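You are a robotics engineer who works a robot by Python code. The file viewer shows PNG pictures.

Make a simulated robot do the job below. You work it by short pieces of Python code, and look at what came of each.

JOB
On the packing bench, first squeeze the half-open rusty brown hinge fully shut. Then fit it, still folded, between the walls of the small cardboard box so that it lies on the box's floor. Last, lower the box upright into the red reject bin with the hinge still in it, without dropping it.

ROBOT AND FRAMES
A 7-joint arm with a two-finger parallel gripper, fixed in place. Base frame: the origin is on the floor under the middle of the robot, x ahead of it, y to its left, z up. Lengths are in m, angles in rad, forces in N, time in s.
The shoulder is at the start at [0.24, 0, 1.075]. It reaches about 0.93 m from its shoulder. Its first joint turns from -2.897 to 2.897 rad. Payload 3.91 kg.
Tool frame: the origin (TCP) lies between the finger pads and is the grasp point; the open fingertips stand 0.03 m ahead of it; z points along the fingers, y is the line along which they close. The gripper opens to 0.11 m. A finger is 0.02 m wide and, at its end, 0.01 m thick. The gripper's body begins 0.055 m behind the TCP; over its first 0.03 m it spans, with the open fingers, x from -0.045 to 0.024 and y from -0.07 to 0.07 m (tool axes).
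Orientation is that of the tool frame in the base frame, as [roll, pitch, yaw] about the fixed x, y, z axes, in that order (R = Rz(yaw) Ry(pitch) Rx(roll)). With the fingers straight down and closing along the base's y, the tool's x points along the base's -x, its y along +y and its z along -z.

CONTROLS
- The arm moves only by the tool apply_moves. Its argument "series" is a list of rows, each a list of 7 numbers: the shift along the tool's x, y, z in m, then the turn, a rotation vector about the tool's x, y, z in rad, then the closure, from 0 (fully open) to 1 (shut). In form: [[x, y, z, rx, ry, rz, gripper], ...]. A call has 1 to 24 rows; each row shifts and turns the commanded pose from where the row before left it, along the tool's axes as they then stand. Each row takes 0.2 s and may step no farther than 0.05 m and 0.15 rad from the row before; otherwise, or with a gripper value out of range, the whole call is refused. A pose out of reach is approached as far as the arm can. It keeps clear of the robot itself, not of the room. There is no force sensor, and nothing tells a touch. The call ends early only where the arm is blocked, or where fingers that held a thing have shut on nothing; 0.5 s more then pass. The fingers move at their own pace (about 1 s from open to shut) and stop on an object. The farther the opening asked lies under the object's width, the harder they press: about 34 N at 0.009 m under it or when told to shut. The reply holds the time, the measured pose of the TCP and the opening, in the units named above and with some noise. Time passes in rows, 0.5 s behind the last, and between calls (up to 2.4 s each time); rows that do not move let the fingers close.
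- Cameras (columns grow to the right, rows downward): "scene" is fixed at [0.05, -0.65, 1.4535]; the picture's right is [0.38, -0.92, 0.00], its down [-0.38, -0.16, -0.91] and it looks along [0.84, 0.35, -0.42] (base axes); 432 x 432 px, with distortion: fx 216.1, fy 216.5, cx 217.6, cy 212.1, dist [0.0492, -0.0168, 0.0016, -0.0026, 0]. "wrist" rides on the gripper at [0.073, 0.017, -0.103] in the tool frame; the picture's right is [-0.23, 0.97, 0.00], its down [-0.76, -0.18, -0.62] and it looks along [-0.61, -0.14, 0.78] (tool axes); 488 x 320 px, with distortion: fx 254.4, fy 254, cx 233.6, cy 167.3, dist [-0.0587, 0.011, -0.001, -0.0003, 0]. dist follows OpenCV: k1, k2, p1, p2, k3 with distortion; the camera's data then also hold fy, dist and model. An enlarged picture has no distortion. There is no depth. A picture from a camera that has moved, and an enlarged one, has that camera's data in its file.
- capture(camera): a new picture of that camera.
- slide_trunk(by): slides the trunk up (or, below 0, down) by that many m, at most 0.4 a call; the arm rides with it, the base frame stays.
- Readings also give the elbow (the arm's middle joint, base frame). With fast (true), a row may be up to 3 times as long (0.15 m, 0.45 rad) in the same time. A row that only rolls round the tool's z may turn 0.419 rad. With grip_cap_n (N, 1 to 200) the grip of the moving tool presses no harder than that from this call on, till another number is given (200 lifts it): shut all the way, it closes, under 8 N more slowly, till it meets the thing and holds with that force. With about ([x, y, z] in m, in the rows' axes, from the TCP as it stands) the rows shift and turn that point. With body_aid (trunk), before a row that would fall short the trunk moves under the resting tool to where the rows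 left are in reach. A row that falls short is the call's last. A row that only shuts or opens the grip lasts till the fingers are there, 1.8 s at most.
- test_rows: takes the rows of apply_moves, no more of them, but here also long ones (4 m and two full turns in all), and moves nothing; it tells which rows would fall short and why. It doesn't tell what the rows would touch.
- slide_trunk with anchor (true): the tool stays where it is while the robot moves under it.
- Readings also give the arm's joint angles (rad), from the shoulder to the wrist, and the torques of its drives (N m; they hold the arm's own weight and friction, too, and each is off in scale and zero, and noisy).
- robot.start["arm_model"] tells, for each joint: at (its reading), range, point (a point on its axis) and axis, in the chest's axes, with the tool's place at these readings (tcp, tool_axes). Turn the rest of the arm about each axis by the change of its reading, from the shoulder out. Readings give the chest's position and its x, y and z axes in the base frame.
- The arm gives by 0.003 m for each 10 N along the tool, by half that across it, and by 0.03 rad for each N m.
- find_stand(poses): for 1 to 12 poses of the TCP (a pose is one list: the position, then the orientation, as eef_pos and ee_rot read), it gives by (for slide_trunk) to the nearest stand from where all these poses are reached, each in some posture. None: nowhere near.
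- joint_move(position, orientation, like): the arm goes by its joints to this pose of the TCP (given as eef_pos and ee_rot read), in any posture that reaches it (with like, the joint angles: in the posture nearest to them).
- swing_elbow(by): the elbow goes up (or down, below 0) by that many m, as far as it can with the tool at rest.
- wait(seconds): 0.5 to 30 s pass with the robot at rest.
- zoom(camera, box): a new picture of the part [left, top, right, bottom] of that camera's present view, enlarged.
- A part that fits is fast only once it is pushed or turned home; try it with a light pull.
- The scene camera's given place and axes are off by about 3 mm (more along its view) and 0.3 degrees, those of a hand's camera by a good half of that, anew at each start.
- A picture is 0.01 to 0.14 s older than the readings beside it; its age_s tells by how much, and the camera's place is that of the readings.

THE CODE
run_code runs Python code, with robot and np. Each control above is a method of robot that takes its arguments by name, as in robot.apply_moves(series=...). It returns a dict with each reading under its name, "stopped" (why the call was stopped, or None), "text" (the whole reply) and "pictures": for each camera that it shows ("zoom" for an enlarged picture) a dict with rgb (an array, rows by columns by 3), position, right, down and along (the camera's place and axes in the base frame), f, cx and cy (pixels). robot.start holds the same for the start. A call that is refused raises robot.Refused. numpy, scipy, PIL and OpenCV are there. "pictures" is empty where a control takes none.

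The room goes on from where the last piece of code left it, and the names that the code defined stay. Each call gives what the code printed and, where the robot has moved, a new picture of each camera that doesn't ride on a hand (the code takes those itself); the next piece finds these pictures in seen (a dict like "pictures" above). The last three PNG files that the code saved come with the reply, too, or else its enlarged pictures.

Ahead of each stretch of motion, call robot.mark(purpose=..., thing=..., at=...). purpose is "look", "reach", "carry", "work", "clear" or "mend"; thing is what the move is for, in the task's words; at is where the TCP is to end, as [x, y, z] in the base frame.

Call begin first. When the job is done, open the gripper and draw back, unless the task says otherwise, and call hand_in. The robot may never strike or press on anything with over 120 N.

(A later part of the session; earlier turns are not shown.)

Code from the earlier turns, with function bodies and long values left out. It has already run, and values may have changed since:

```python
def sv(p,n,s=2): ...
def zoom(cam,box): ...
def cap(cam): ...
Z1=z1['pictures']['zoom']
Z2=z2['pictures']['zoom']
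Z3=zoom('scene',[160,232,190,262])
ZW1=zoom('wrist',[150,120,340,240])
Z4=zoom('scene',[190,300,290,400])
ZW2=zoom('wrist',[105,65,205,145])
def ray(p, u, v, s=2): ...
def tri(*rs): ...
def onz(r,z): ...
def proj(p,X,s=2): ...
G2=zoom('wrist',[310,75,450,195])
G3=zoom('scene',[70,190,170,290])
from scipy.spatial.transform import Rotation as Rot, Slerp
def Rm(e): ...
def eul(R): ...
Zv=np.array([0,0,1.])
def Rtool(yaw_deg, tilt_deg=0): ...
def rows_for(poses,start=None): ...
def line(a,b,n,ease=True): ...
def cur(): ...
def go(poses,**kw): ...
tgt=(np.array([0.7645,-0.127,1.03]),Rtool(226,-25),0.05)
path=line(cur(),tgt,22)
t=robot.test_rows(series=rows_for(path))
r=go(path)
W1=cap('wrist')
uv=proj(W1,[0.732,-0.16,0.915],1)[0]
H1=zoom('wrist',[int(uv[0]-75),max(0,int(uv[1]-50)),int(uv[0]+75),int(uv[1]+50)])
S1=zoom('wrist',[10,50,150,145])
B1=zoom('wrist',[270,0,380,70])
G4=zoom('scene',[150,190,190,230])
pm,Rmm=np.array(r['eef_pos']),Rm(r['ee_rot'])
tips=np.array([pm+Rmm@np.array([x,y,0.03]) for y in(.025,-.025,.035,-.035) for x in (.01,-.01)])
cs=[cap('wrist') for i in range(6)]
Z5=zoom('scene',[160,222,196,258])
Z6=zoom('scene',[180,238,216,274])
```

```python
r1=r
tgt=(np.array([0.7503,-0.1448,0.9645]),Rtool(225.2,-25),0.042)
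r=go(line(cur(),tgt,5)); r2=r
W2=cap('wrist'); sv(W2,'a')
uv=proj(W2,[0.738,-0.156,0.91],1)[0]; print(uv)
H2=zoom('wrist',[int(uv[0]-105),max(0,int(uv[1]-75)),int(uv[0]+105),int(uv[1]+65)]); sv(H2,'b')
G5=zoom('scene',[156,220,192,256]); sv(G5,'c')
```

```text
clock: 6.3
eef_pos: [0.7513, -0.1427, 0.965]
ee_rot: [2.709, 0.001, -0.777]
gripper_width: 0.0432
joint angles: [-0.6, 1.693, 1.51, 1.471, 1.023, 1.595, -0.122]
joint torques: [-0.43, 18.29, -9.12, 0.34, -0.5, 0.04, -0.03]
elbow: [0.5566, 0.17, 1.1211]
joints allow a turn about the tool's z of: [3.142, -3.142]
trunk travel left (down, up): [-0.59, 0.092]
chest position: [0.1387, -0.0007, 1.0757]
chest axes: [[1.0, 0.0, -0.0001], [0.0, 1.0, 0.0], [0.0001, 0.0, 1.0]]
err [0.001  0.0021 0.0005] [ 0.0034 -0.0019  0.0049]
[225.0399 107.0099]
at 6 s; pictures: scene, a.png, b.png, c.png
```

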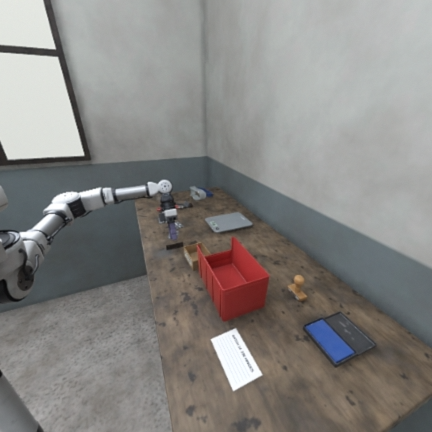

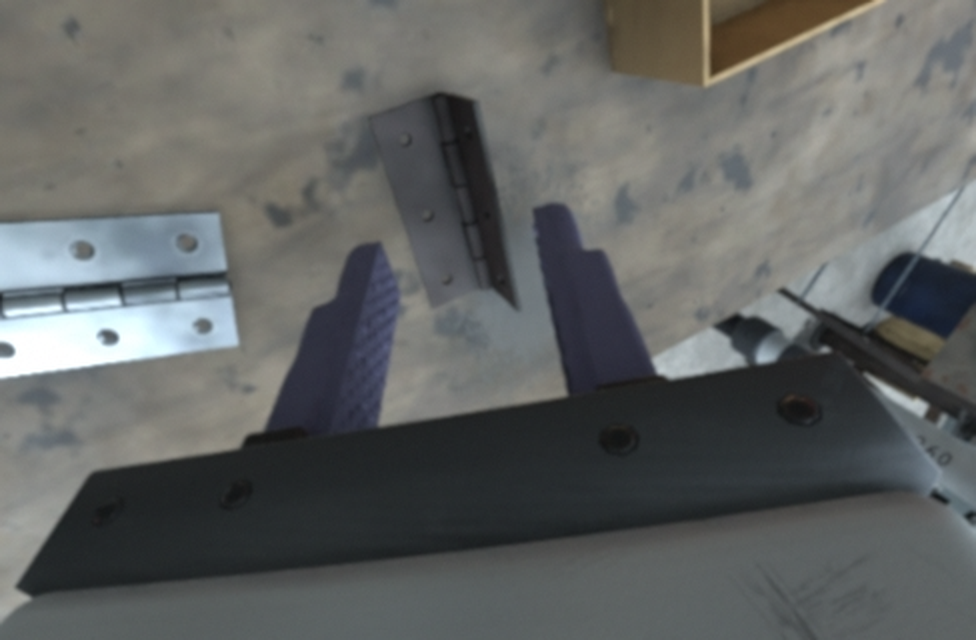

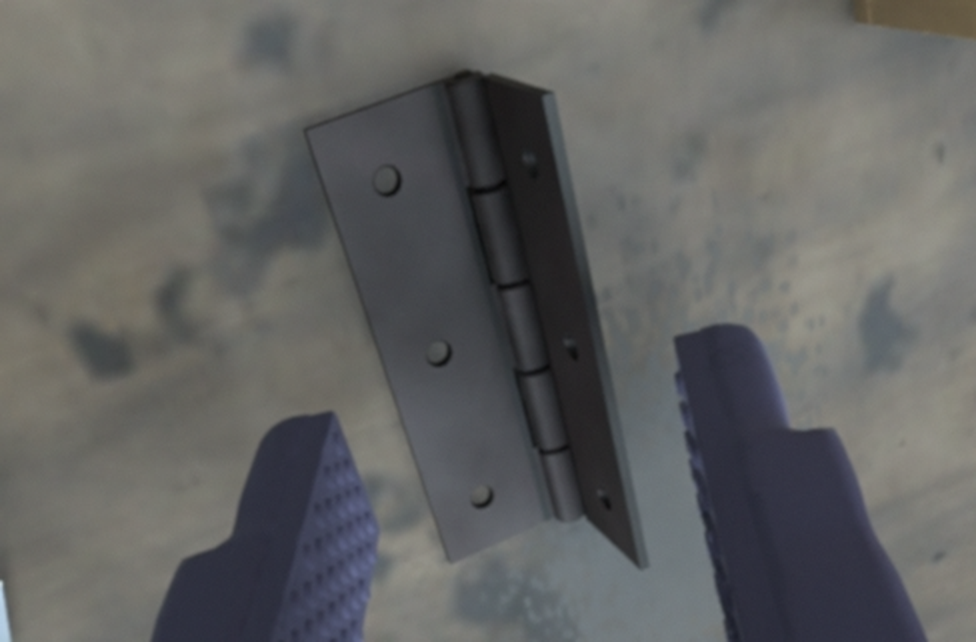

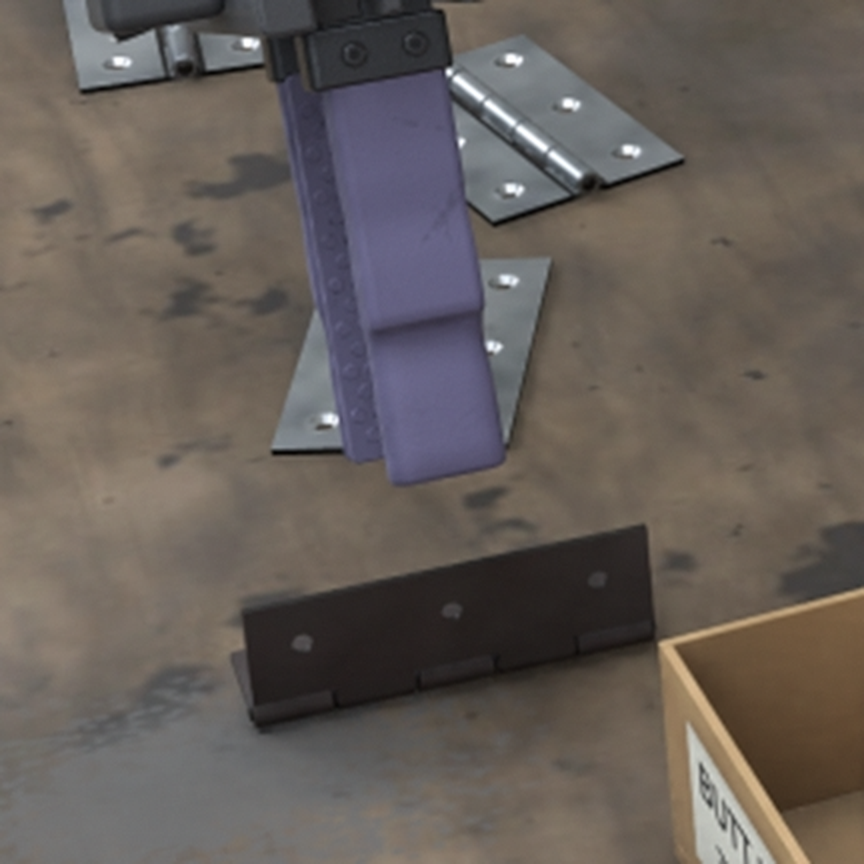

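```python
from scipy.optimize import least_squares
B2=zoom('wrist',[290,0,450,105]); sv(B2,'a')
S2=zoom('wrist',[0,95,150,195]); sv(S2,'b')
stops=[robot.start,r1,r2]
def campose(p,k,x):
    q=dict(p)
    A=np.stack([p['right'],p['down'],p['along']],1); o=np.array(p['position'])
    if k is None:
        A=Rot.from_rotvec(x[3:6]).as_matrix()@A; o=o+x[0:3]
    else:
        P_,R_=np.array(stops[k]['eef_pos']),Rm(stops[k]['ee_rot'])
        ot=R_.T@(o-P_)+x[6:9]; At=Rot.from_rotvec(x[9:12]).as_matrix()@R_.T@A
        P2,R2=toolpose(k,x); o=P2+R2@ot; A=R2@At
    q['position']=o;q['right'],q['down'],q['along']=A.T
    return q
def toolpose(k,x):
    e=x[13+6*k:19+6*k]
    return np.array(stops[k]['eef_pos'])+e[:3],Rot.from_rotvec(e[3:]).as_matrix()@Rm(stops[k]['ee_rot'])
pts={
'p1':([(Z4,None,397,256),(ZW2,0,670,582)],.0005),'p2':([(Z4,None,180,347),(ZW2,0,785,354)],.0005),
'p3':([(Z4,None,374,776),(ZW2,0,274,100)],.0005),'p4':([(Z4,None,622,641),(ZW2,0,192,366)],.0005),
's1':([(Z5,None,176,402),(S1,1,878,497),(W2,2,239,345)],.0018),'s2':([(Z5,None,414,398),(S1,1,845,144),(W2,2,218,213)],.0018),
's3':([(Z5,None,458,209),(S1,1,98,121)],.0018),'s4':([(Z5,None,234,212),(S1,1,223,531)],.0018),
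'topL':([(Z3,None,177,389),(H1,1,608,577),(H2,2,649,567)],None),'topR':([(Z3,None,661,291),(H1,1,496,37),(H2,2,553,93)],None),
'flatL':([(Z3,None,162,440),(H1,1,395,585),(H2,2,451,563)],.0018),'flatR':([(H1,1,245,83),(H2,2,305,130)],.0018),
'bxT':([(Z6,None,84,212),(B1,1,356,236),(W2,2,706,86)],None),'bxB':([(Z6,None,101,424),(B1,1,92,212)],0.),
'bxT2':([(Z6,None,306,565),(ZW1,0,742,366)],None),'bxB2':([(Z6,None,322,790),(ZW1,0,724,303)],0.),
}
tipobs=[(G2,0,0,(.01,.055,.03),191,100),(G2,0,0,(-.01,.055,.03),196,262),(H1,1,1,(.01,.025,.03),779,515),
(H2,2,2,(.01,.0214,.03),675,337),(H2,2,2,(.01,-.0214,.03),333,411),(H2,2,2,(-.01,-.0214,.03),380,533),(ZW2,0,0,(.01,-.055,.03),364,540),
(G3,None,0,(.01,.055,.03),213,513),(G3,None,0,(-.01,.055,.03),287,467),(G4,None,1,(-.01,-.025,.03),388,741),(G5,None,2,(-.01,-.0214,.03),358,463)]
def ba():
    names=list(pts); n0=13+6*len(stops)
    x0=np.zeros(n0+3*len(names)); x0[12]=0.902
    for i,n in enumerate(names): x0[n0+3*i:n0+3*i+3]=tri(*[ray(p,u,v) for p,k,u,v in pts[n][0]])[0]
    def res(x):
        out=[x[0:3]/.003,x[3:6]/.005,x[6:9]/.0018,x[9:12]/.003]
        for k in range(len(stops)): out+= [x[13+6*k:16+6*k]/.0003,x[16+6*k:19+6*k]/.001]
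        X={n:x[n0+3*i:n0+3*i+3] for i,n in enumerate(names)}
        for n in names:
            for p,k,u,v in pts[n][0]: out.append((proj(campose(p,k,x),X[n])[0]-[u,v])/1.5)
            if pts[n][1] is not None: out.append([(X[n][2]-x[12]-pts[n][1])/.0003])
        for a,b in [('topL','topR'),('flatL','flatR'),('s1','s4'),('s2','s3')]: out.append([(np.linalg.norm(X[a]-X[b])-.075)/.0005])
        out.append([(X['topL'][2]-X['topR'][2])/.0002,(X['bxT'][2]-X['bxT2'][2])/.0002])
        for p,k,j,t,u,v in tipobs:
            P2,R2=toolpose(j,x); c=campose(p,k,x); Q=P2+R2@np.array(t)
            out.append((proj(c,Q)[0]-[u,v])/(1.5+2*p['f']*.0005/np.linalg.norm(Q-c['position'])))
        return np.concatenate(out)
    s=least_squares(res,x0,x_scale=.001); x=s.x
    sd=np.sqrt(np.diag(np.linalg.inv(s.jac.T@s.jac)))
    print('chi',2*s.cost,len(s.fun)-len(x)); print('scene',x[:6],'wrist',x[6:12],'ZT',x[12],sd[12]); print(x[13:n0].reshape(-1,6))
    X={n:x[n0+3*i:n0+3*i+3] for i,n in enumerate(names)}
    for n in names: print(n,X[n])
    print(s.fun[-2*len(tipobs):].round(1))
    return x,X
xb,X=ba()
for a,b in [('topL','topR'),('flatL','flatR'),('s1','s4'),('s2','s3'),('s1','s2')]: print(np.linalg.norm(X[a]-X[b]))
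```

```text
chi 44.187274614997655 67
scene [-0.0009 -0.0045  0.0017 -0.0009  0.0032  0.0052] wrist [ 0.0003  0.0013  0.0015 -0.0001 -0.0038  0.0003] ZT 0.8983003057125168 0.0005376090788115059
[[ 0.      0.0001 -0.0001  0.     -0.      0.0007]
 [ 0.     -0.     -0.0001  0.0001  0.     -0.0004]
 [-0.     -0.      0.0001 -0.      0.0001 -0.0003]]
p1 [ 0.4607 -0.5382  0.8988]
p2 [ 0.4043 -0.4857  0.8988]
p3 [ 0.3173 -0.5796  0.8988]
p4 [ 0.3734 -0.6317  0.8989]
s1 [ 0.7821 -0.0847  0.9001]
s2 [ 0.8021 -0.1273  0.9   ]
s3 [ 0.87   -0.0954  0.9003]
s4 [ 0.8502 -0.0526  0.9003]
topL [ 0.7004 -0.1379  0.9249]
topR [ 0.7533 -0.1907  0.9247]
flatL [ 0.7188 -0.1194  0.8998]
flatR [ 0.772  -0.172   0.9001]
bxT [ 0.698  -0.2279  0.9432]
bxB [ 0.6982 -0.2278  0.8983]
bxT2 [ 0.6263 -0.3109  0.9432]
bxB2 [ 0.627  -0.311   0.8983]
[-0.6 -0.1 -1.3  0.4 -0.2  1.1 -1.  -0.8  0.9 -1.2  1.1 -0.4  0.7 -0.8 -0.1  0.1  0.9 -0.5 -0.9 -0.6  0.4 -1.8]
0.07473850615920183
0.07484831649966996
0.07527332472861953
0.07507788244855415
0.047090127387909055
at 6 s; pictures: a.png, b.png
```

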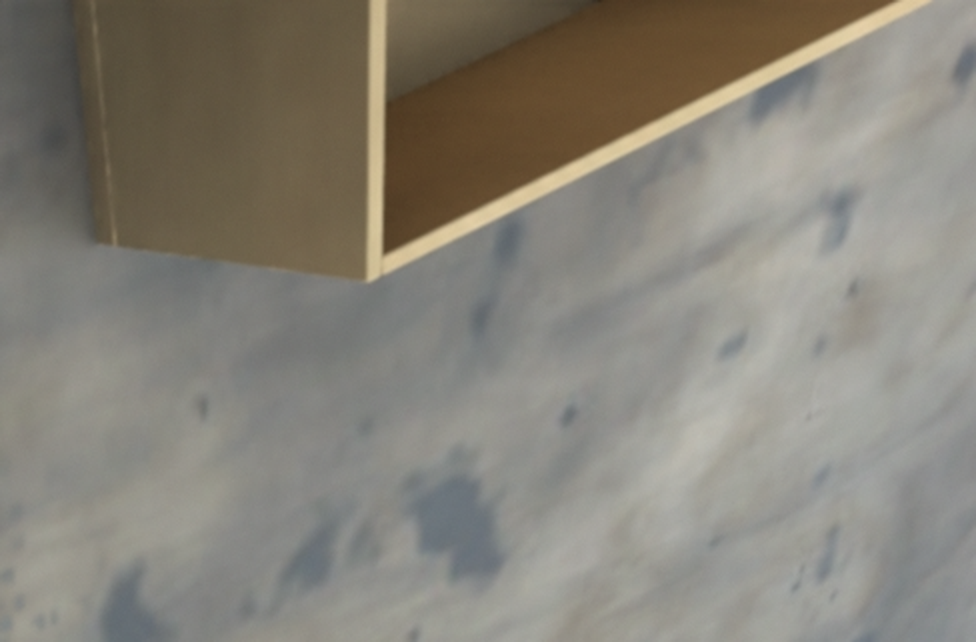

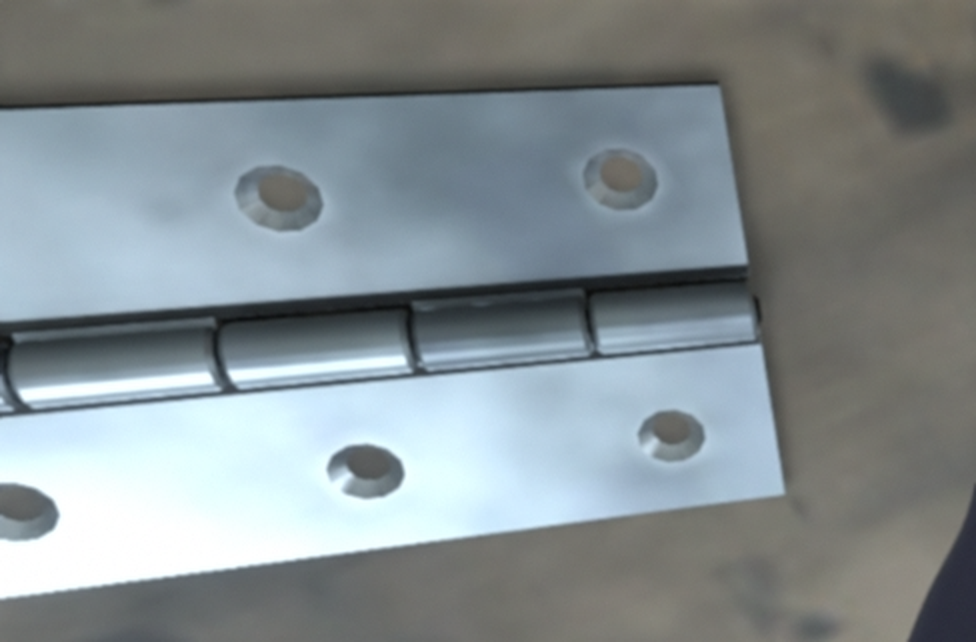

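```python
ZT=xb[12]
K=(X['topL']+X['topR'])/2; K[2]=ZT
sd=np.array([np.cos(np.radians(45.2)),np.sin(np.radians(45.2)),0]); ax=np.array([sd[1],-sd[0],0])
def cd(phi):
    t=np.radians(phi); return np.array([np.cos(t),-np.sin(t)]),np.array([-np.sin(t),-np.cos(t)])
off=np.array([0.0005,0.002,0.0008])
def poseA(Ao,phi,w,wc=None):
    c,d=cd(phi); t=np.array(Ao,float)-(10+w/2)*c-30*d
    return (K+sd*t[0]/1000+Zv*t[1]/1000-off,Rtool(225.2,-phi),(w if wc is None else wc)/1000)
def where(r):
    p,R,w=np.array(r['eef_pos']),Rm(r['ee_rot']),r['gripper_width']
    for n,y in [('Aout',-w/2-.01),('Ain',-w/2),('Bin',w/2),('Bout',w/2+.01)]:
        q=p+R@np.array([0,y,.03])-K; print(n,np.round([q@sd*1000,q[2]*1000,q@ax*1000],1),end='; ')
    print()
def look(r,at=None,sb=[156,222,192,258]):
    stops.append(r)
    W=cap('wrist'); uv=proj(W,K+sd*.013+Zv*.008 if at is None else at,1)[0]
    u0=int(np.clip(uv[0]-110,0,268)); v0=int(np.clip(uv[1]-78,0,175))
    H=zoom('wrist',[u0,v0,u0+220,v0+145]); sv(H,'a')
    G=zoom('scene',sb); sv(G,'b')
    return W,H,G
tgt=poseA((30.6,0.3),25,36); print(tgt[0])
robot.mark(purpose='reach',thing='rusty brown hinge',at=[float(v) for v in tgt[0]])
pth=line(cur(),tgt,4); pth=[(a,b,0.036) for a,b,c in pth]
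r=go(pth); r3=r; where(r)
W3,H3,G6=look(r)
```

```text
[ 0.739  -0.1536  0.9368]
clock: 7.4
eef_pos: [0.7387, -0.1522, 0.9396]
ee_rot: [2.71, -0.001, -0.777]
gripper_width: 0.036
joint angles: [-0.604, 1.663, 1.539, 1.524, 1.052, 1.545, -0.147]
joint torques: [-0.63, 17.57, -8.0, 1.49, -0.53, 0.06, -0.05]
elbow: [0.5558, 0.1763, 1.1085]
joints allow a turn about the tool's z of: [3.142, -3.142]
trunk travel left (down, up): [-0.59, 0.092]
chest position: [0.1386, -0.0006, 1.0758]
chest axes: [[1.0, 0.0001, 0.0002], [-0.0001, 1.0, -0.0002], [-0.0002, 0.0002, 1.0]]
err [-0.0003  0.0014  0.0028] [ 0.0027 -0.004   0.0049]
Aout [29.8  2.3 -0.2]; Ain [20.8  6.5 -0.1]; Bin [-11.9  21.6   0. ]; Bout [-21.   25.8   0.1];
at 7 s; pictures: scene, a.png, b.png
```

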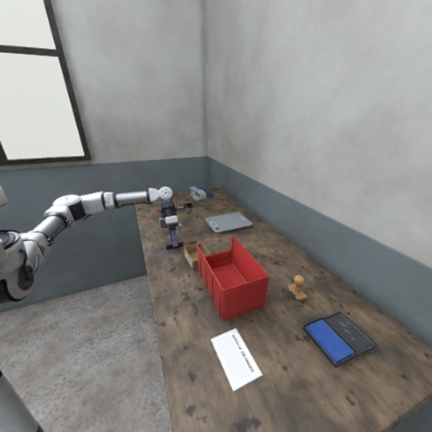

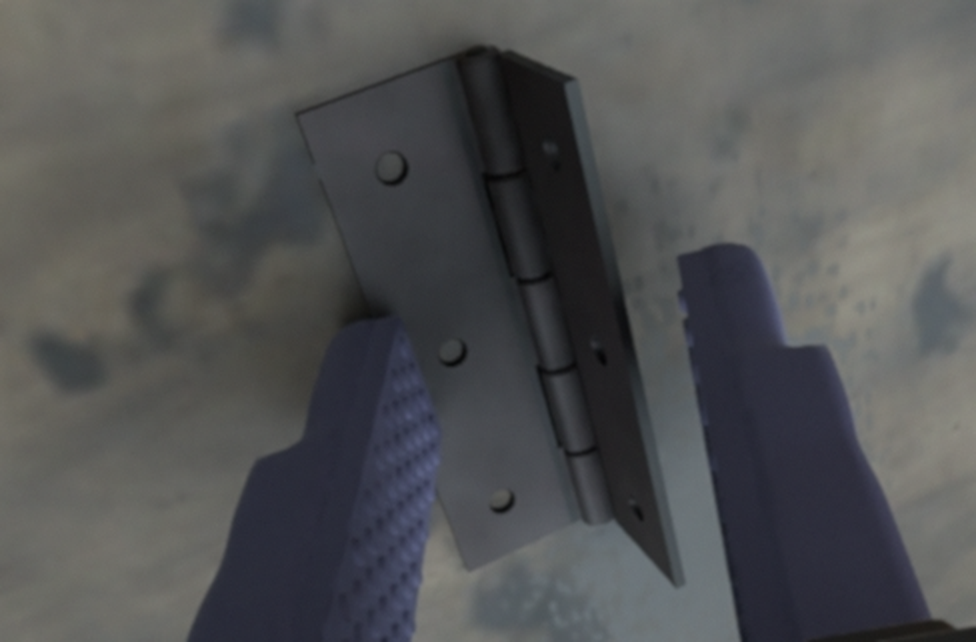

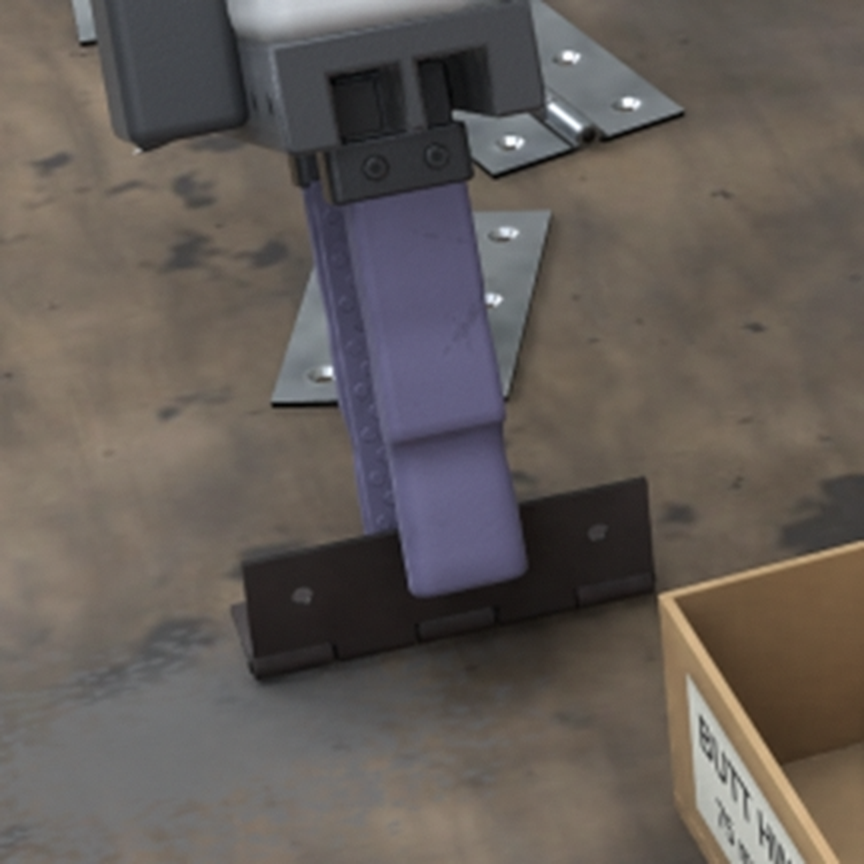

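```python
pts['topL'][0].append((H3,3,684,585)); pts['topR'][0].append((H3,3,577,79)); pts['flatL'][0].append((H3,3,468,572)); pts['flatR'][0].append((H3,3,296,115))
pts['bxT'][0][2]=(B2,2,369,283); pts['bxB'][0].append((B2,2,97,242))
pts['s1'][0][2]=(S2,2,784,493); pts['s2'][0][2]=(S2,2,719,85)
xb,X=ba()
print(robot.start['joint torques'],r1['joint torques'],r2['joint torques'],r3['joint torques'])
am=robot.start['arm_model']
def fk(q):
    pts_=np.array(am['point'],float); axs=np.array(am['axis'],float); tcp=np.array(am['tcp'],float)
    for i in range(7):
        R=Rot.from_rotvec(axs[i]/np.linalg.norm(axs[i])*(q[i]-am['at'][i])).as_matrix(); o=pts_[i].copy()
        pts_[i+1:]=(pts_[i+1:]-o)@R.T+o; axs[i+1:]=axs[i+1:]@R.T; tcp=R@(tcp-o)+o
    return pts_,axs,tcp
for rr in (r1,r2,r3):
    P_,A_,T_=fk(rr['joint angles']); print(T_+rr['chest position'],np.cross(A_,T_-P_)[:,2])
```

```text
chi 68.19800047126301 77
scene [-0.0008 -0.0039  0.0014 -0.0007  0.0035  0.0047] wrist [ 0.0004  0.001   0.0013 -0.0016 -0.0039  0.0002] ZT 0.8984518924998689 0.0005092690068108372
[[-0.      0.0001 -0.0001 -0.0002  0.0002  0.0005]
 [-0.0004 -0.0001 -0.0001 -0.      0.0004 -0.0009]
 [-0.0004 -0.0003  0.0006 -0.0002  0.0003 -0.0001]
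 [ 0.0008  0.0003 -0.0003  0.0002 -0.0002  0.0003]]
p1 [ 0.4604 -0.5378  0.899 ]
p2 [ 0.404  -0.4854  0.899 ]
p3 [ 0.317  -0.5791  0.8989]
p4 [ 0.373  -0.6311  0.8991]
s1 [ 0.7817 -0.085   0.9002]
s2 [ 0.8016 -0.1275  0.9001]
s3 [ 0.8695 -0.0957  0.9004]
s4 [ 0.8498 -0.053   0.9005]
topL [ 0.6999 -0.1381  0.9251]
topR [ 0.7528 -0.1909  0.9249]
flatL [ 0.7184 -0.1196  0.9   ]
flatR [ 0.7715 -0.1723  0.9002]
bxT [ 0.6975 -0.2279  0.9433]
bxB [ 0.6977 -0.228   0.8985]
bxT2 [ 0.6259 -0.3108  0.9433]
bxB2 [ 0.6266 -0.3109  0.8984]
[-0.6 -0.2 -1.3  0.3 -0.2  1.1 -0.9 -0.8  1.  -1.2  1.2 -0.4  0.9 -0.7  0.1  0.2  1.  -0.4 -1.1 -0.4  0.4 -2.2]
[-0.76, 12.11, -6.08, -2.45, -0.05, 0.07, -0.1] [-0.69, 18.8, -8.49, 0.45, -0.4, -0.05, -0.05] [-0.43, 18.29, -9.12, 0.34, -0.5, 0.04, -0.03] [-0.63, 17.57, -8.0, 1.49, -0.53, 0.06, -0.05]
[ 0.7625 -0.1265  1.0321] [-0.      0.3669 -0.386  -0.0711 -0.0854 -0.0074 -0.    ]
[ 0.7485 -0.1434  0.9657] [-0.      0.3402 -0.4026 -0.0461 -0.0856 -0.0103 -0.    ]
[ 0.738  -0.1526  0.94  ] [-0.      0.3247 -0.4071 -0.0354 -0.085  -0.0121 -0.    ]
at 7 s; pictures: none, as the robot has not moved
```

```python
ZT=xb[12]; K=(X['topL']+X['topR'])/2; K[2]=ZT
Ao=(31.0,-0.6)
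pth=[poseA(Ao,25,34,31),poseA(Ao,25.5,31,27.5),poseA(Ao,27.5,27.5,24),poseA(Ao,30,24,24)]
robot.mark(purpose='work',thing='rusty brown hinge',at=[float(v) for v in poseA(Ao,34,13)[0]])
r=go(pth,grip_cap_n=20); r4=r; where(r)
W4,H4,G7=look(r)
```

```text
clock: 8.7
eef_pos: [0.7437, -0.1479, 0.937]
ee_rot: [2.619, 0.003, -0.782]
gripper_width: 0.0241
joint angles: [-0.604, 1.621, 1.527, 1.464, 1.002, 1.574, -0.096]
joint torques: [-0.94, 16.43, -7.15, 0.42, 0.04, -0.06, -0.01]
elbow: [0.5558, 0.1743, 1.0956]
joints allow a turn about the tool's z of: [3.142, -3.316]
trunk travel left (down, up): [-0.59, 0.092]
chest position: [0.1382, -0.0006, 1.0758]
chest axes: [[1.0, 0.0, 0.0006], [0.0, 1.0, -0.0001], [-0.0006, 0.0001, 1.0]]
err [-0.0011 -0.0005  0.003 ] [ 0.0028  0.0014 -0.0001]
Aout [28.1  1.5  0.5]; Ain [19.5  6.5  0.5]; Bin [-1.4 18.6  0.5]; Bout [-10.1  23.6   0.5];
at 9 s; pictures: scene, a.png, b.png
```

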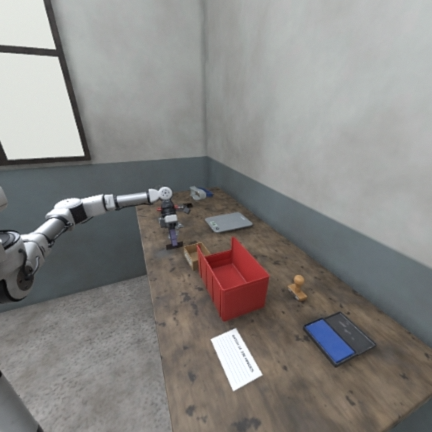

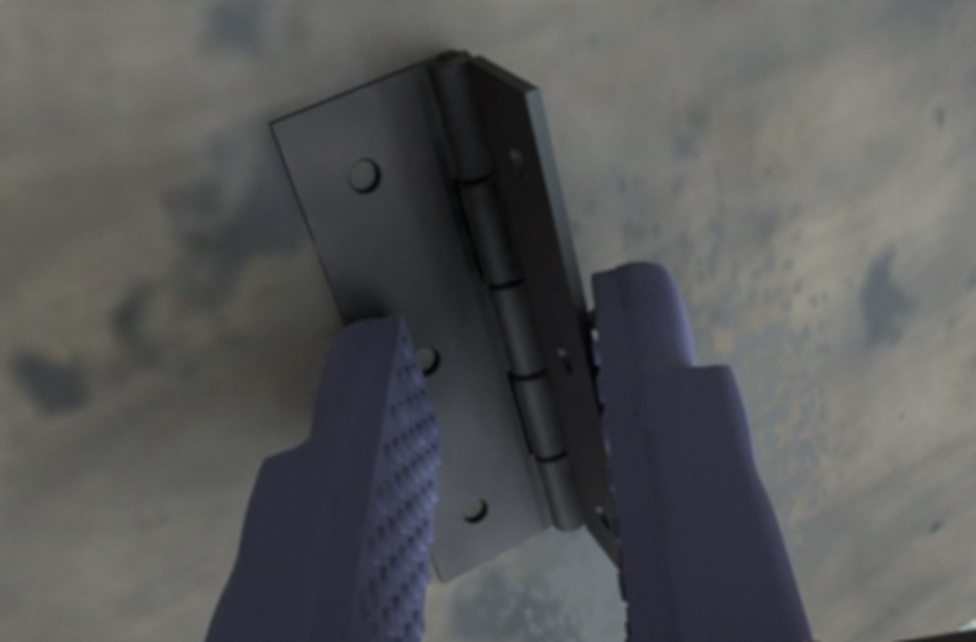

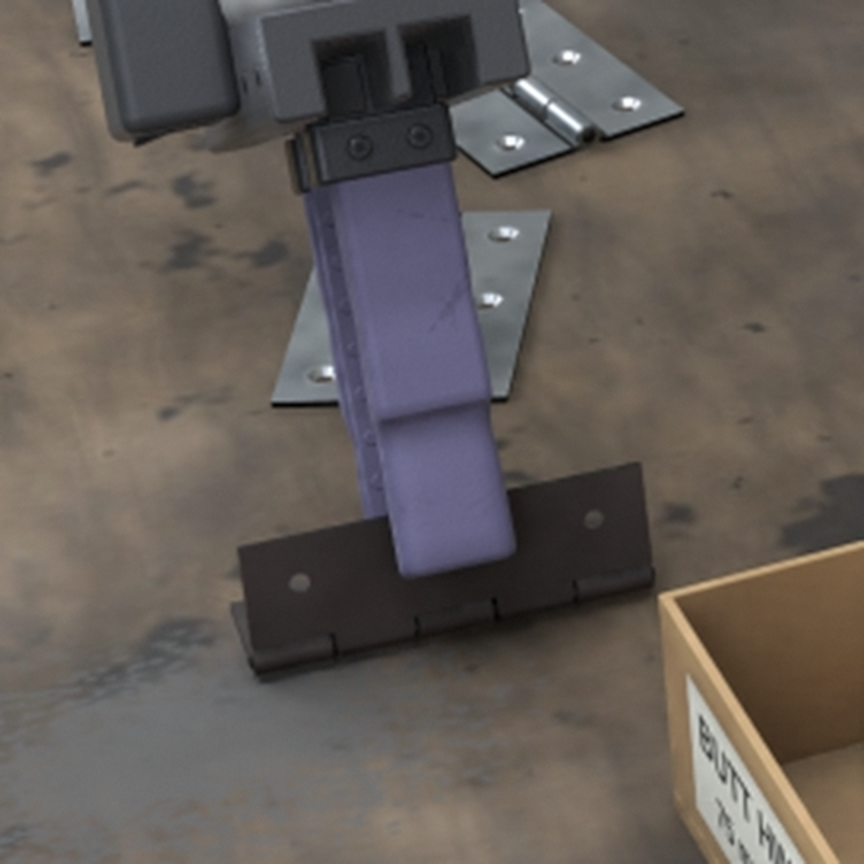

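```python
pth=[poseA((31.2,-0.4),30.5,23,20),poseA((31.5,-0.4),32,20,16.5),poseA((32,-0.4),33,16.5,13),poseA((32,-0.4),33.5,13,13)]
r=go(pth); r5=r; where(r)
W5,H5,G8=look(r)
```

```text
clock: 9.8
eef_pos: [0.748, -0.1426, 0.9346]
ee_rot: [2.555, 0.001, -0.784]
gripper_width: 0.0123
joint angles: [-0.6, 1.593, 1.52, 1.414, 0.97, 1.6, -0.054]
joint torques: [-1.24, 17.77, -7.36, 0.54, 0.34, 0.0, -0.06]
elbow: [0.5593, 0.1724, 1.0864]
joints allow a turn about the tool's z of: [3.142, -3.316]
trunk travel left (down, up): [-0.59, 0.092]
chest position: [0.1383, -0.0008, 1.0758]
chest axes: [[1.0, 0.0, 0.0005], [0.0, 1.0, 0.0001], [-0.0005, -0.0001, 1.0]]
err [-0.0024 -0.0008  0.0032] [-0.0006  0.0021 -0.0021]
Aout [27.6  2.2 -0.1]; Ain [19.3  7.8 -0.1]; Bin [ 9.1 14.6 -0.2]; Bout [ 0.7 20.1 -0.2];
at 10 s; pictures: scene, a.png, b.png
```

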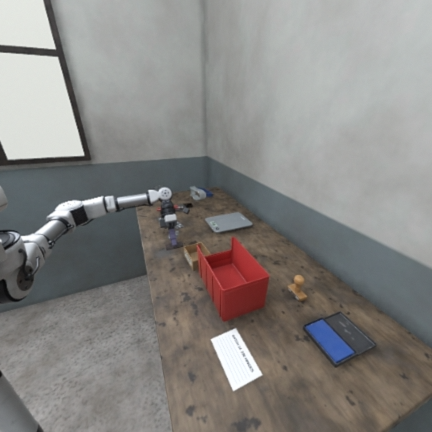

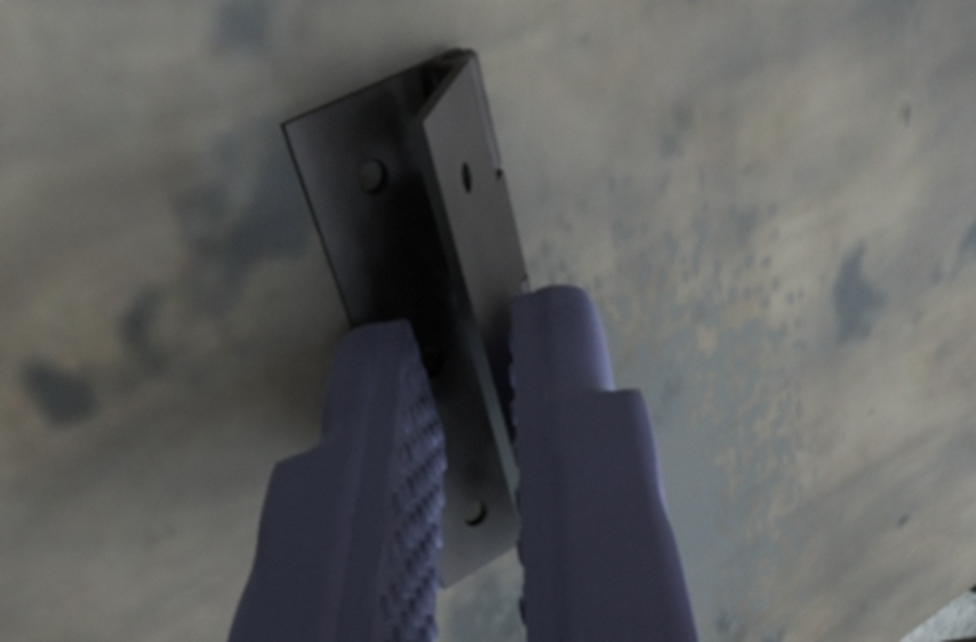

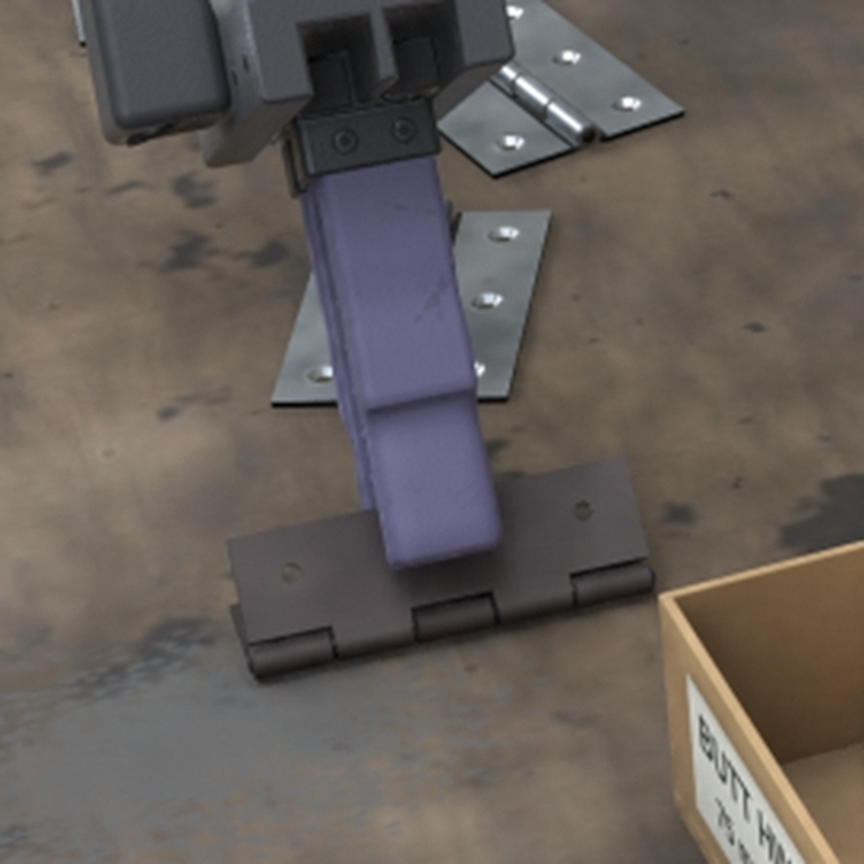

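```python
off=np.array([-0.001,0.0003,0.002])
def poseB(Bi,phi,w,wc=None):
    c,d=cd(phi); t=np.array(Bi,float)+(w/2)*c-30*d
    return (K+sd*t[0]/1000+Zv*t[1]/1000-off,Rtool(225.2,-phi),(w if wc is None else wc)/1000)
pth=[poseB((11.2,14.2),28,13),poseB((13,12.6),21,13,17),poseB((15,10.4),14,17),poseB((16.7,7.8),8,17),poseB((17.7,5.6),4,17),poseB((18,3.5),2.5,17)]
robot.mark(purpose='work',thing='rusty brown hinge',at=[float(v) for v in pth[-1][0]])
r=go(pth); r6=r; where(r)
W6,H6,G9=look(r)
```

```text
clock: 11.2
eef_pos: [0.7454, -0.145, 0.9343]
ee_rot: [3.099, -0.002, -0.784]
gripper_width: 0.0176
joint angles: [-0.578, 1.812, 1.627, 1.674, 1.293, 1.477, -0.293]
joint torques: [-1.78, 14.98, -4.94, -0.32, 0.48, 0.39, -0.05]
elbow: [0.5515, 0.1628, 1.1582]
joints allow a turn about the tool's z of: [3.316, -2.793]
trunk travel left (down, up): [-0.59, 0.092]
chest position: [0.139, -0.0005, 1.0759]
chest axes: [[1.0, 0.0, 0.0009], [0.0, 1.0, 0.0], [-0.0009, 0.0, 1.0]]
err [-0.0015  0.0001  0.0047] [-0.0007 -0.0022 -0.0021]
Aout [44.8  5.1 -0.1]; Ain [34.8  5.5 -0.2]; Bin [17.2  6.3 -0.2]; Bout [ 7.2  6.7 -0.2];
at 11 s; pictures: scene, a.png, b.png
```

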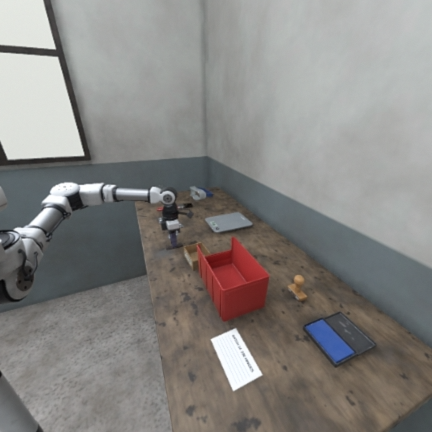

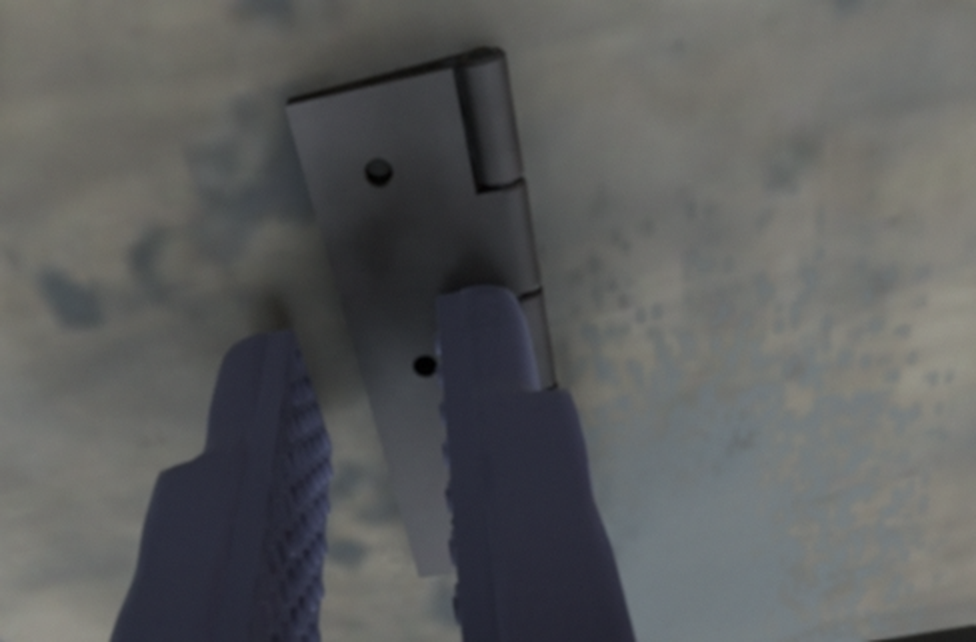

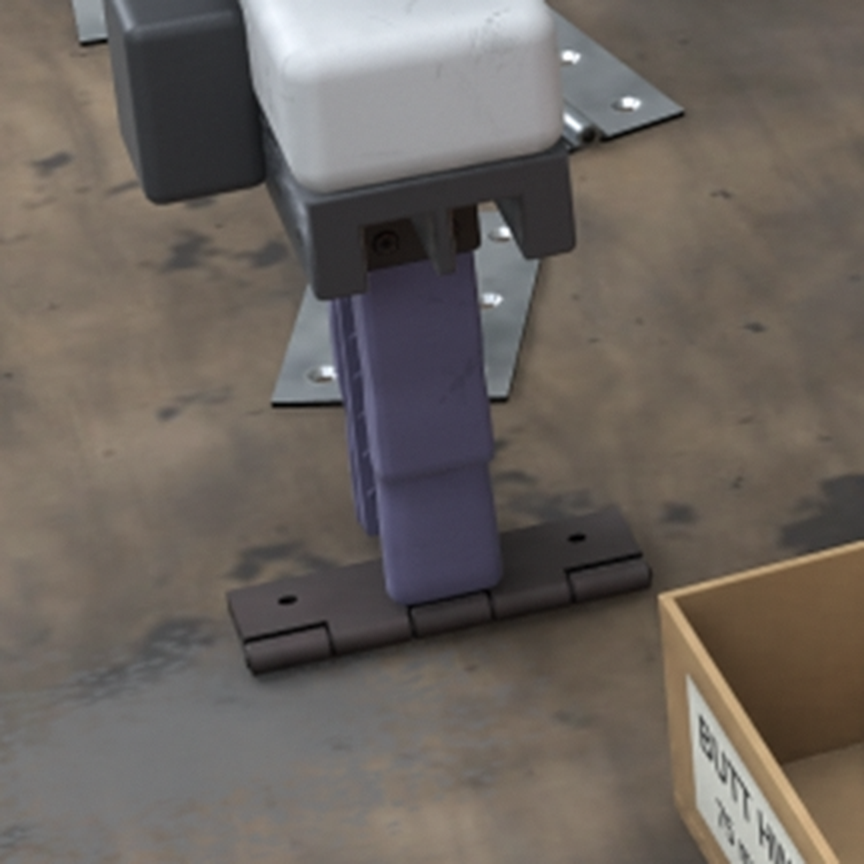

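```python
def svg(p,n,g=0.55):
    a=(np.clip(p['rgb']/255.,0,1)**g*255).astype(np.uint8); sv({'rgb':a},n)
uv=proj(W6,K+sd*.014+ax*.0375+Zv*.003,1)[0]
E1=zoom('wrist',[int(uv[0]-36),int(uv[1]-24),int(uv[0]+36),int(uv[1]+24)]); svg(E1,'a')
E2=zoom('scene',[162,243,173,254]); svg(E2,'b')
def cal(p,r=None):
    q=dict(p); x=xb
    A=np.stack([p['right'],p['down'],p['along']],1); o=np.array(p['position'])
    if r is None: A=Rot.from_rotvec(x[3:6]).as_matrix()@A; o=o+x[0:3]
    else:
        R_=Rm(r['ee_rot']); o=o+R_@x[6:9]; A=R_@Rot.from_rotvec(x[9:12]).as_matrix()@R_.T@A
    q['position']=o;q['right'],q['down'],q['along']=A.T
    return q
def onplane(r,p,n):
    o,d=r; return o+d*((p-o)@n)/(d@n)
def hs(q): q=q-K; return np.round([q@sd*1000,q[2]*1000,q@ax*1000],1)
print(hs(tri(ray(cal(H6,r6),286,106),ray(cal(G9),619,506))[0]),hs(tri(ray(cal(H6,r6),418,577),ray(cal(G9),226,591))[0]))
```

```text
[28.6  4.1 37.2] [ 29.2   3.6 -37.9]
at 11 s; pictures: a.png, b.png
```

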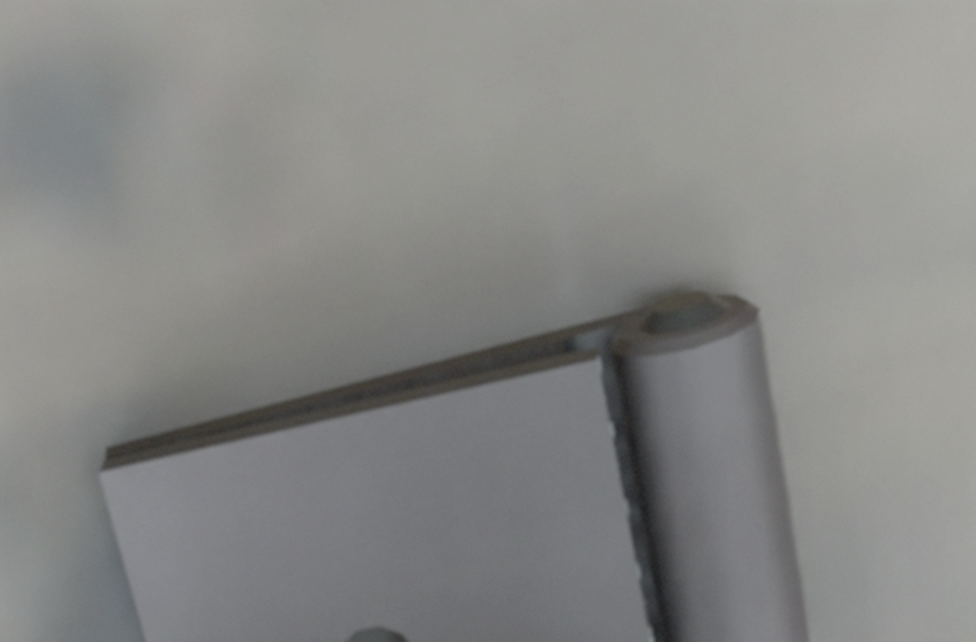

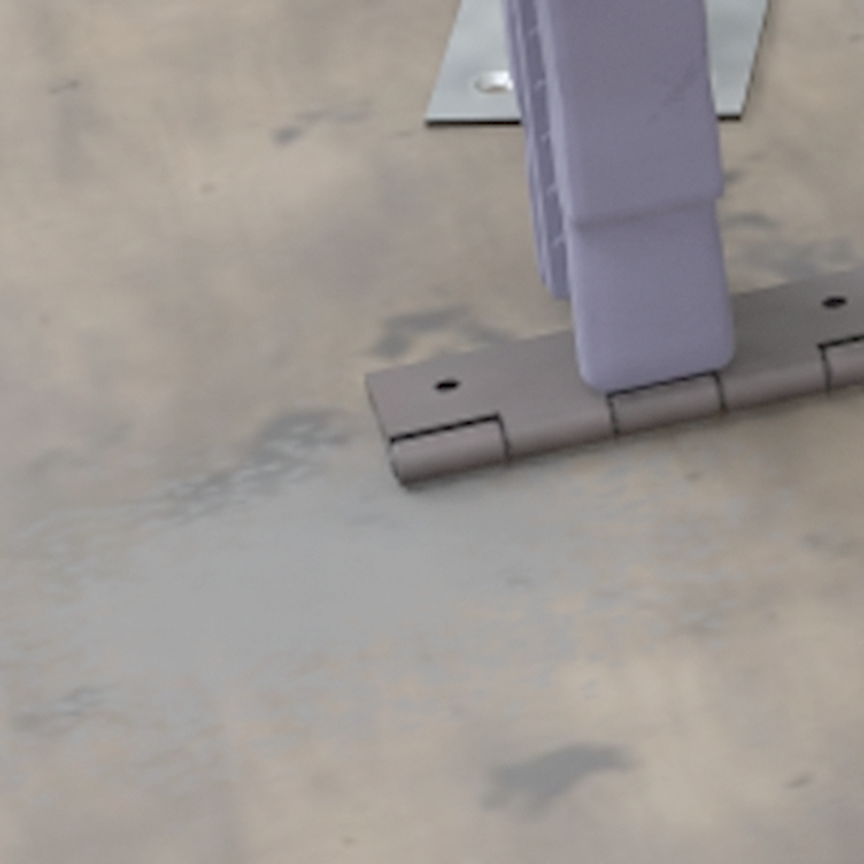

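```python
def poseM(s,h,w,phi=0):
    c,d=cd(phi); t=np.array([s,h],float)-30*d
    return (K+sd*t[0]/1000+Zv*t[1]/1000-off,Rtool(225.0,-phi),w/1000)
pth=[poseM(26,10,17,2),poseM(22,14,42,1),poseM(17.5,15,42),poseM(15.6,13,42),poseM(15.6,9,42),poseM(15.6,4,42),poseM(15.6,1.3,42)]
robot.mark(purpose='reach',thing='rusty brown hinge',at=[float(v) for v in pth[-1][0]])
r=go(pth); r7=r; where(r)
W7,H7,G10=look(r); sv(W7,'c')
c6=cal(Z6)
b1,b2,b3=[onz(ray(c6,*uv),ZT+.045) for uv in [(84,212),(509,99),(306,565)]]
print(b1,b2,b3,np.linalg.norm(b2-b1),np.linalg.norm(b3-b1),np.degrees(np.arctan2(*(b2-b1)[1::-1])),np.degrees(np.arctan2(*(b1-b3)[1::-1])))
c1=cal(Z1)
for zz in (.118,.121,.124,.127):
    bn=[onz(ray(c1,*uv),ZT+zz) for uv in [(498,663),(775,576),(560,345),(341,394)]]
    print(bn,[round(np.linalg.norm(bn[i]-bn[i-1]),4) for i in range(4)])
print(tri(ray(c1,498,663),ray(cal(ZW1,robot.start),193,275)))
```

```text
clock: 12.7
eef_pos: [0.7404, -0.1537, 0.9309]
ee_rot: [3.141, 0.003, -0.783]
gripper_width: 0.0418
joint angles: [-0.559, 1.829, 1.644, 1.707, 1.323, 1.47, -0.344]
joint torques: [0.01, 16.05, -7.82, -0.08, 0.05, -0.18, -0.12]
elbow: [0.5575, 0.1526, 1.1618]
joints allow a turn about the tool's z of: [3.316, -2.793]
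trunk travel left (down, up): [-0.59, 0.092]
chest position: [0.1392, -0.0003, 1.0748]
chest axes: [[1.0, 0.0, 0.0001], [0.0, 1.0, -0.0001], [-0.0001, 0.0001, 1.0]]
err [0.002  0.0001 0.0031] [0.0017 0.0025 0.0024]
Aout [48.5  2.4  2.3]; Ain [38.5  2.4  2.3]; Bin [-3.3  2.5  2.2]; Bout [-13.3   2.5   2.2]; 
[ 0.6974 -0.228   0.9435] [ 0.7583 -0.28    0.9435] [ 0.6257 -0.3109  0.9435] 0.08005109860428841 0.10968430107897024 -40.545947256287576 49.14005976789614
[array([ 0.4669, -0.4953,  1.0165]), array([ 0.5729, -0.6   ,  1.0165]), array([ 0.7381, -0.432 ,  1.0165]), array([ 0.6336, -0.3284,  1.0165])] [np.float64(0.2359), np.float64(0.149), np.float64(0.2356), np.float64(0.1471)]
[array([ 0.464 , -0.4964,  1.0195]), array([ 0.5693, -0.6004,  1.0195]), array([ 0.7334, -0.4335,  1.0195]), array([ 0.6296, -0.3306,  1.0195])] [np.float64(0.2343), np.float64(0.1479), np.float64(0.234), np.float64(0.1461)]
[array([ 0.4612, -0.4975,  1.0225]), array([ 0.5657, -0.6007,  1.0225]), array([ 0.7287, -0.435 ,  1.0225]), array([ 0.6256, -0.3329,  1.0225])] [np.float64(0.2327), np.float64(0.1469), np.float64(0.2324), np.float64(0.1451)]
[array([ 0.4583, -0.4986,  1.0255]), array([ 0.5621, -0.6011,  1.0255]), array([ 0.724 , -0.4366,  1.0255]), array([ 0.6216, -0.3351,  1.0255])] [np.float64(0.2311), np.float64(0.1459), np.float64(0.2308), np.float64(0.1441)]
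(array([ 0.4615, -0.4973,  1.0219]), [0.00013190559430361192, 0.00013190559430362482])
at 13 s; pictures: scene, a.png, b.png, c.png
```

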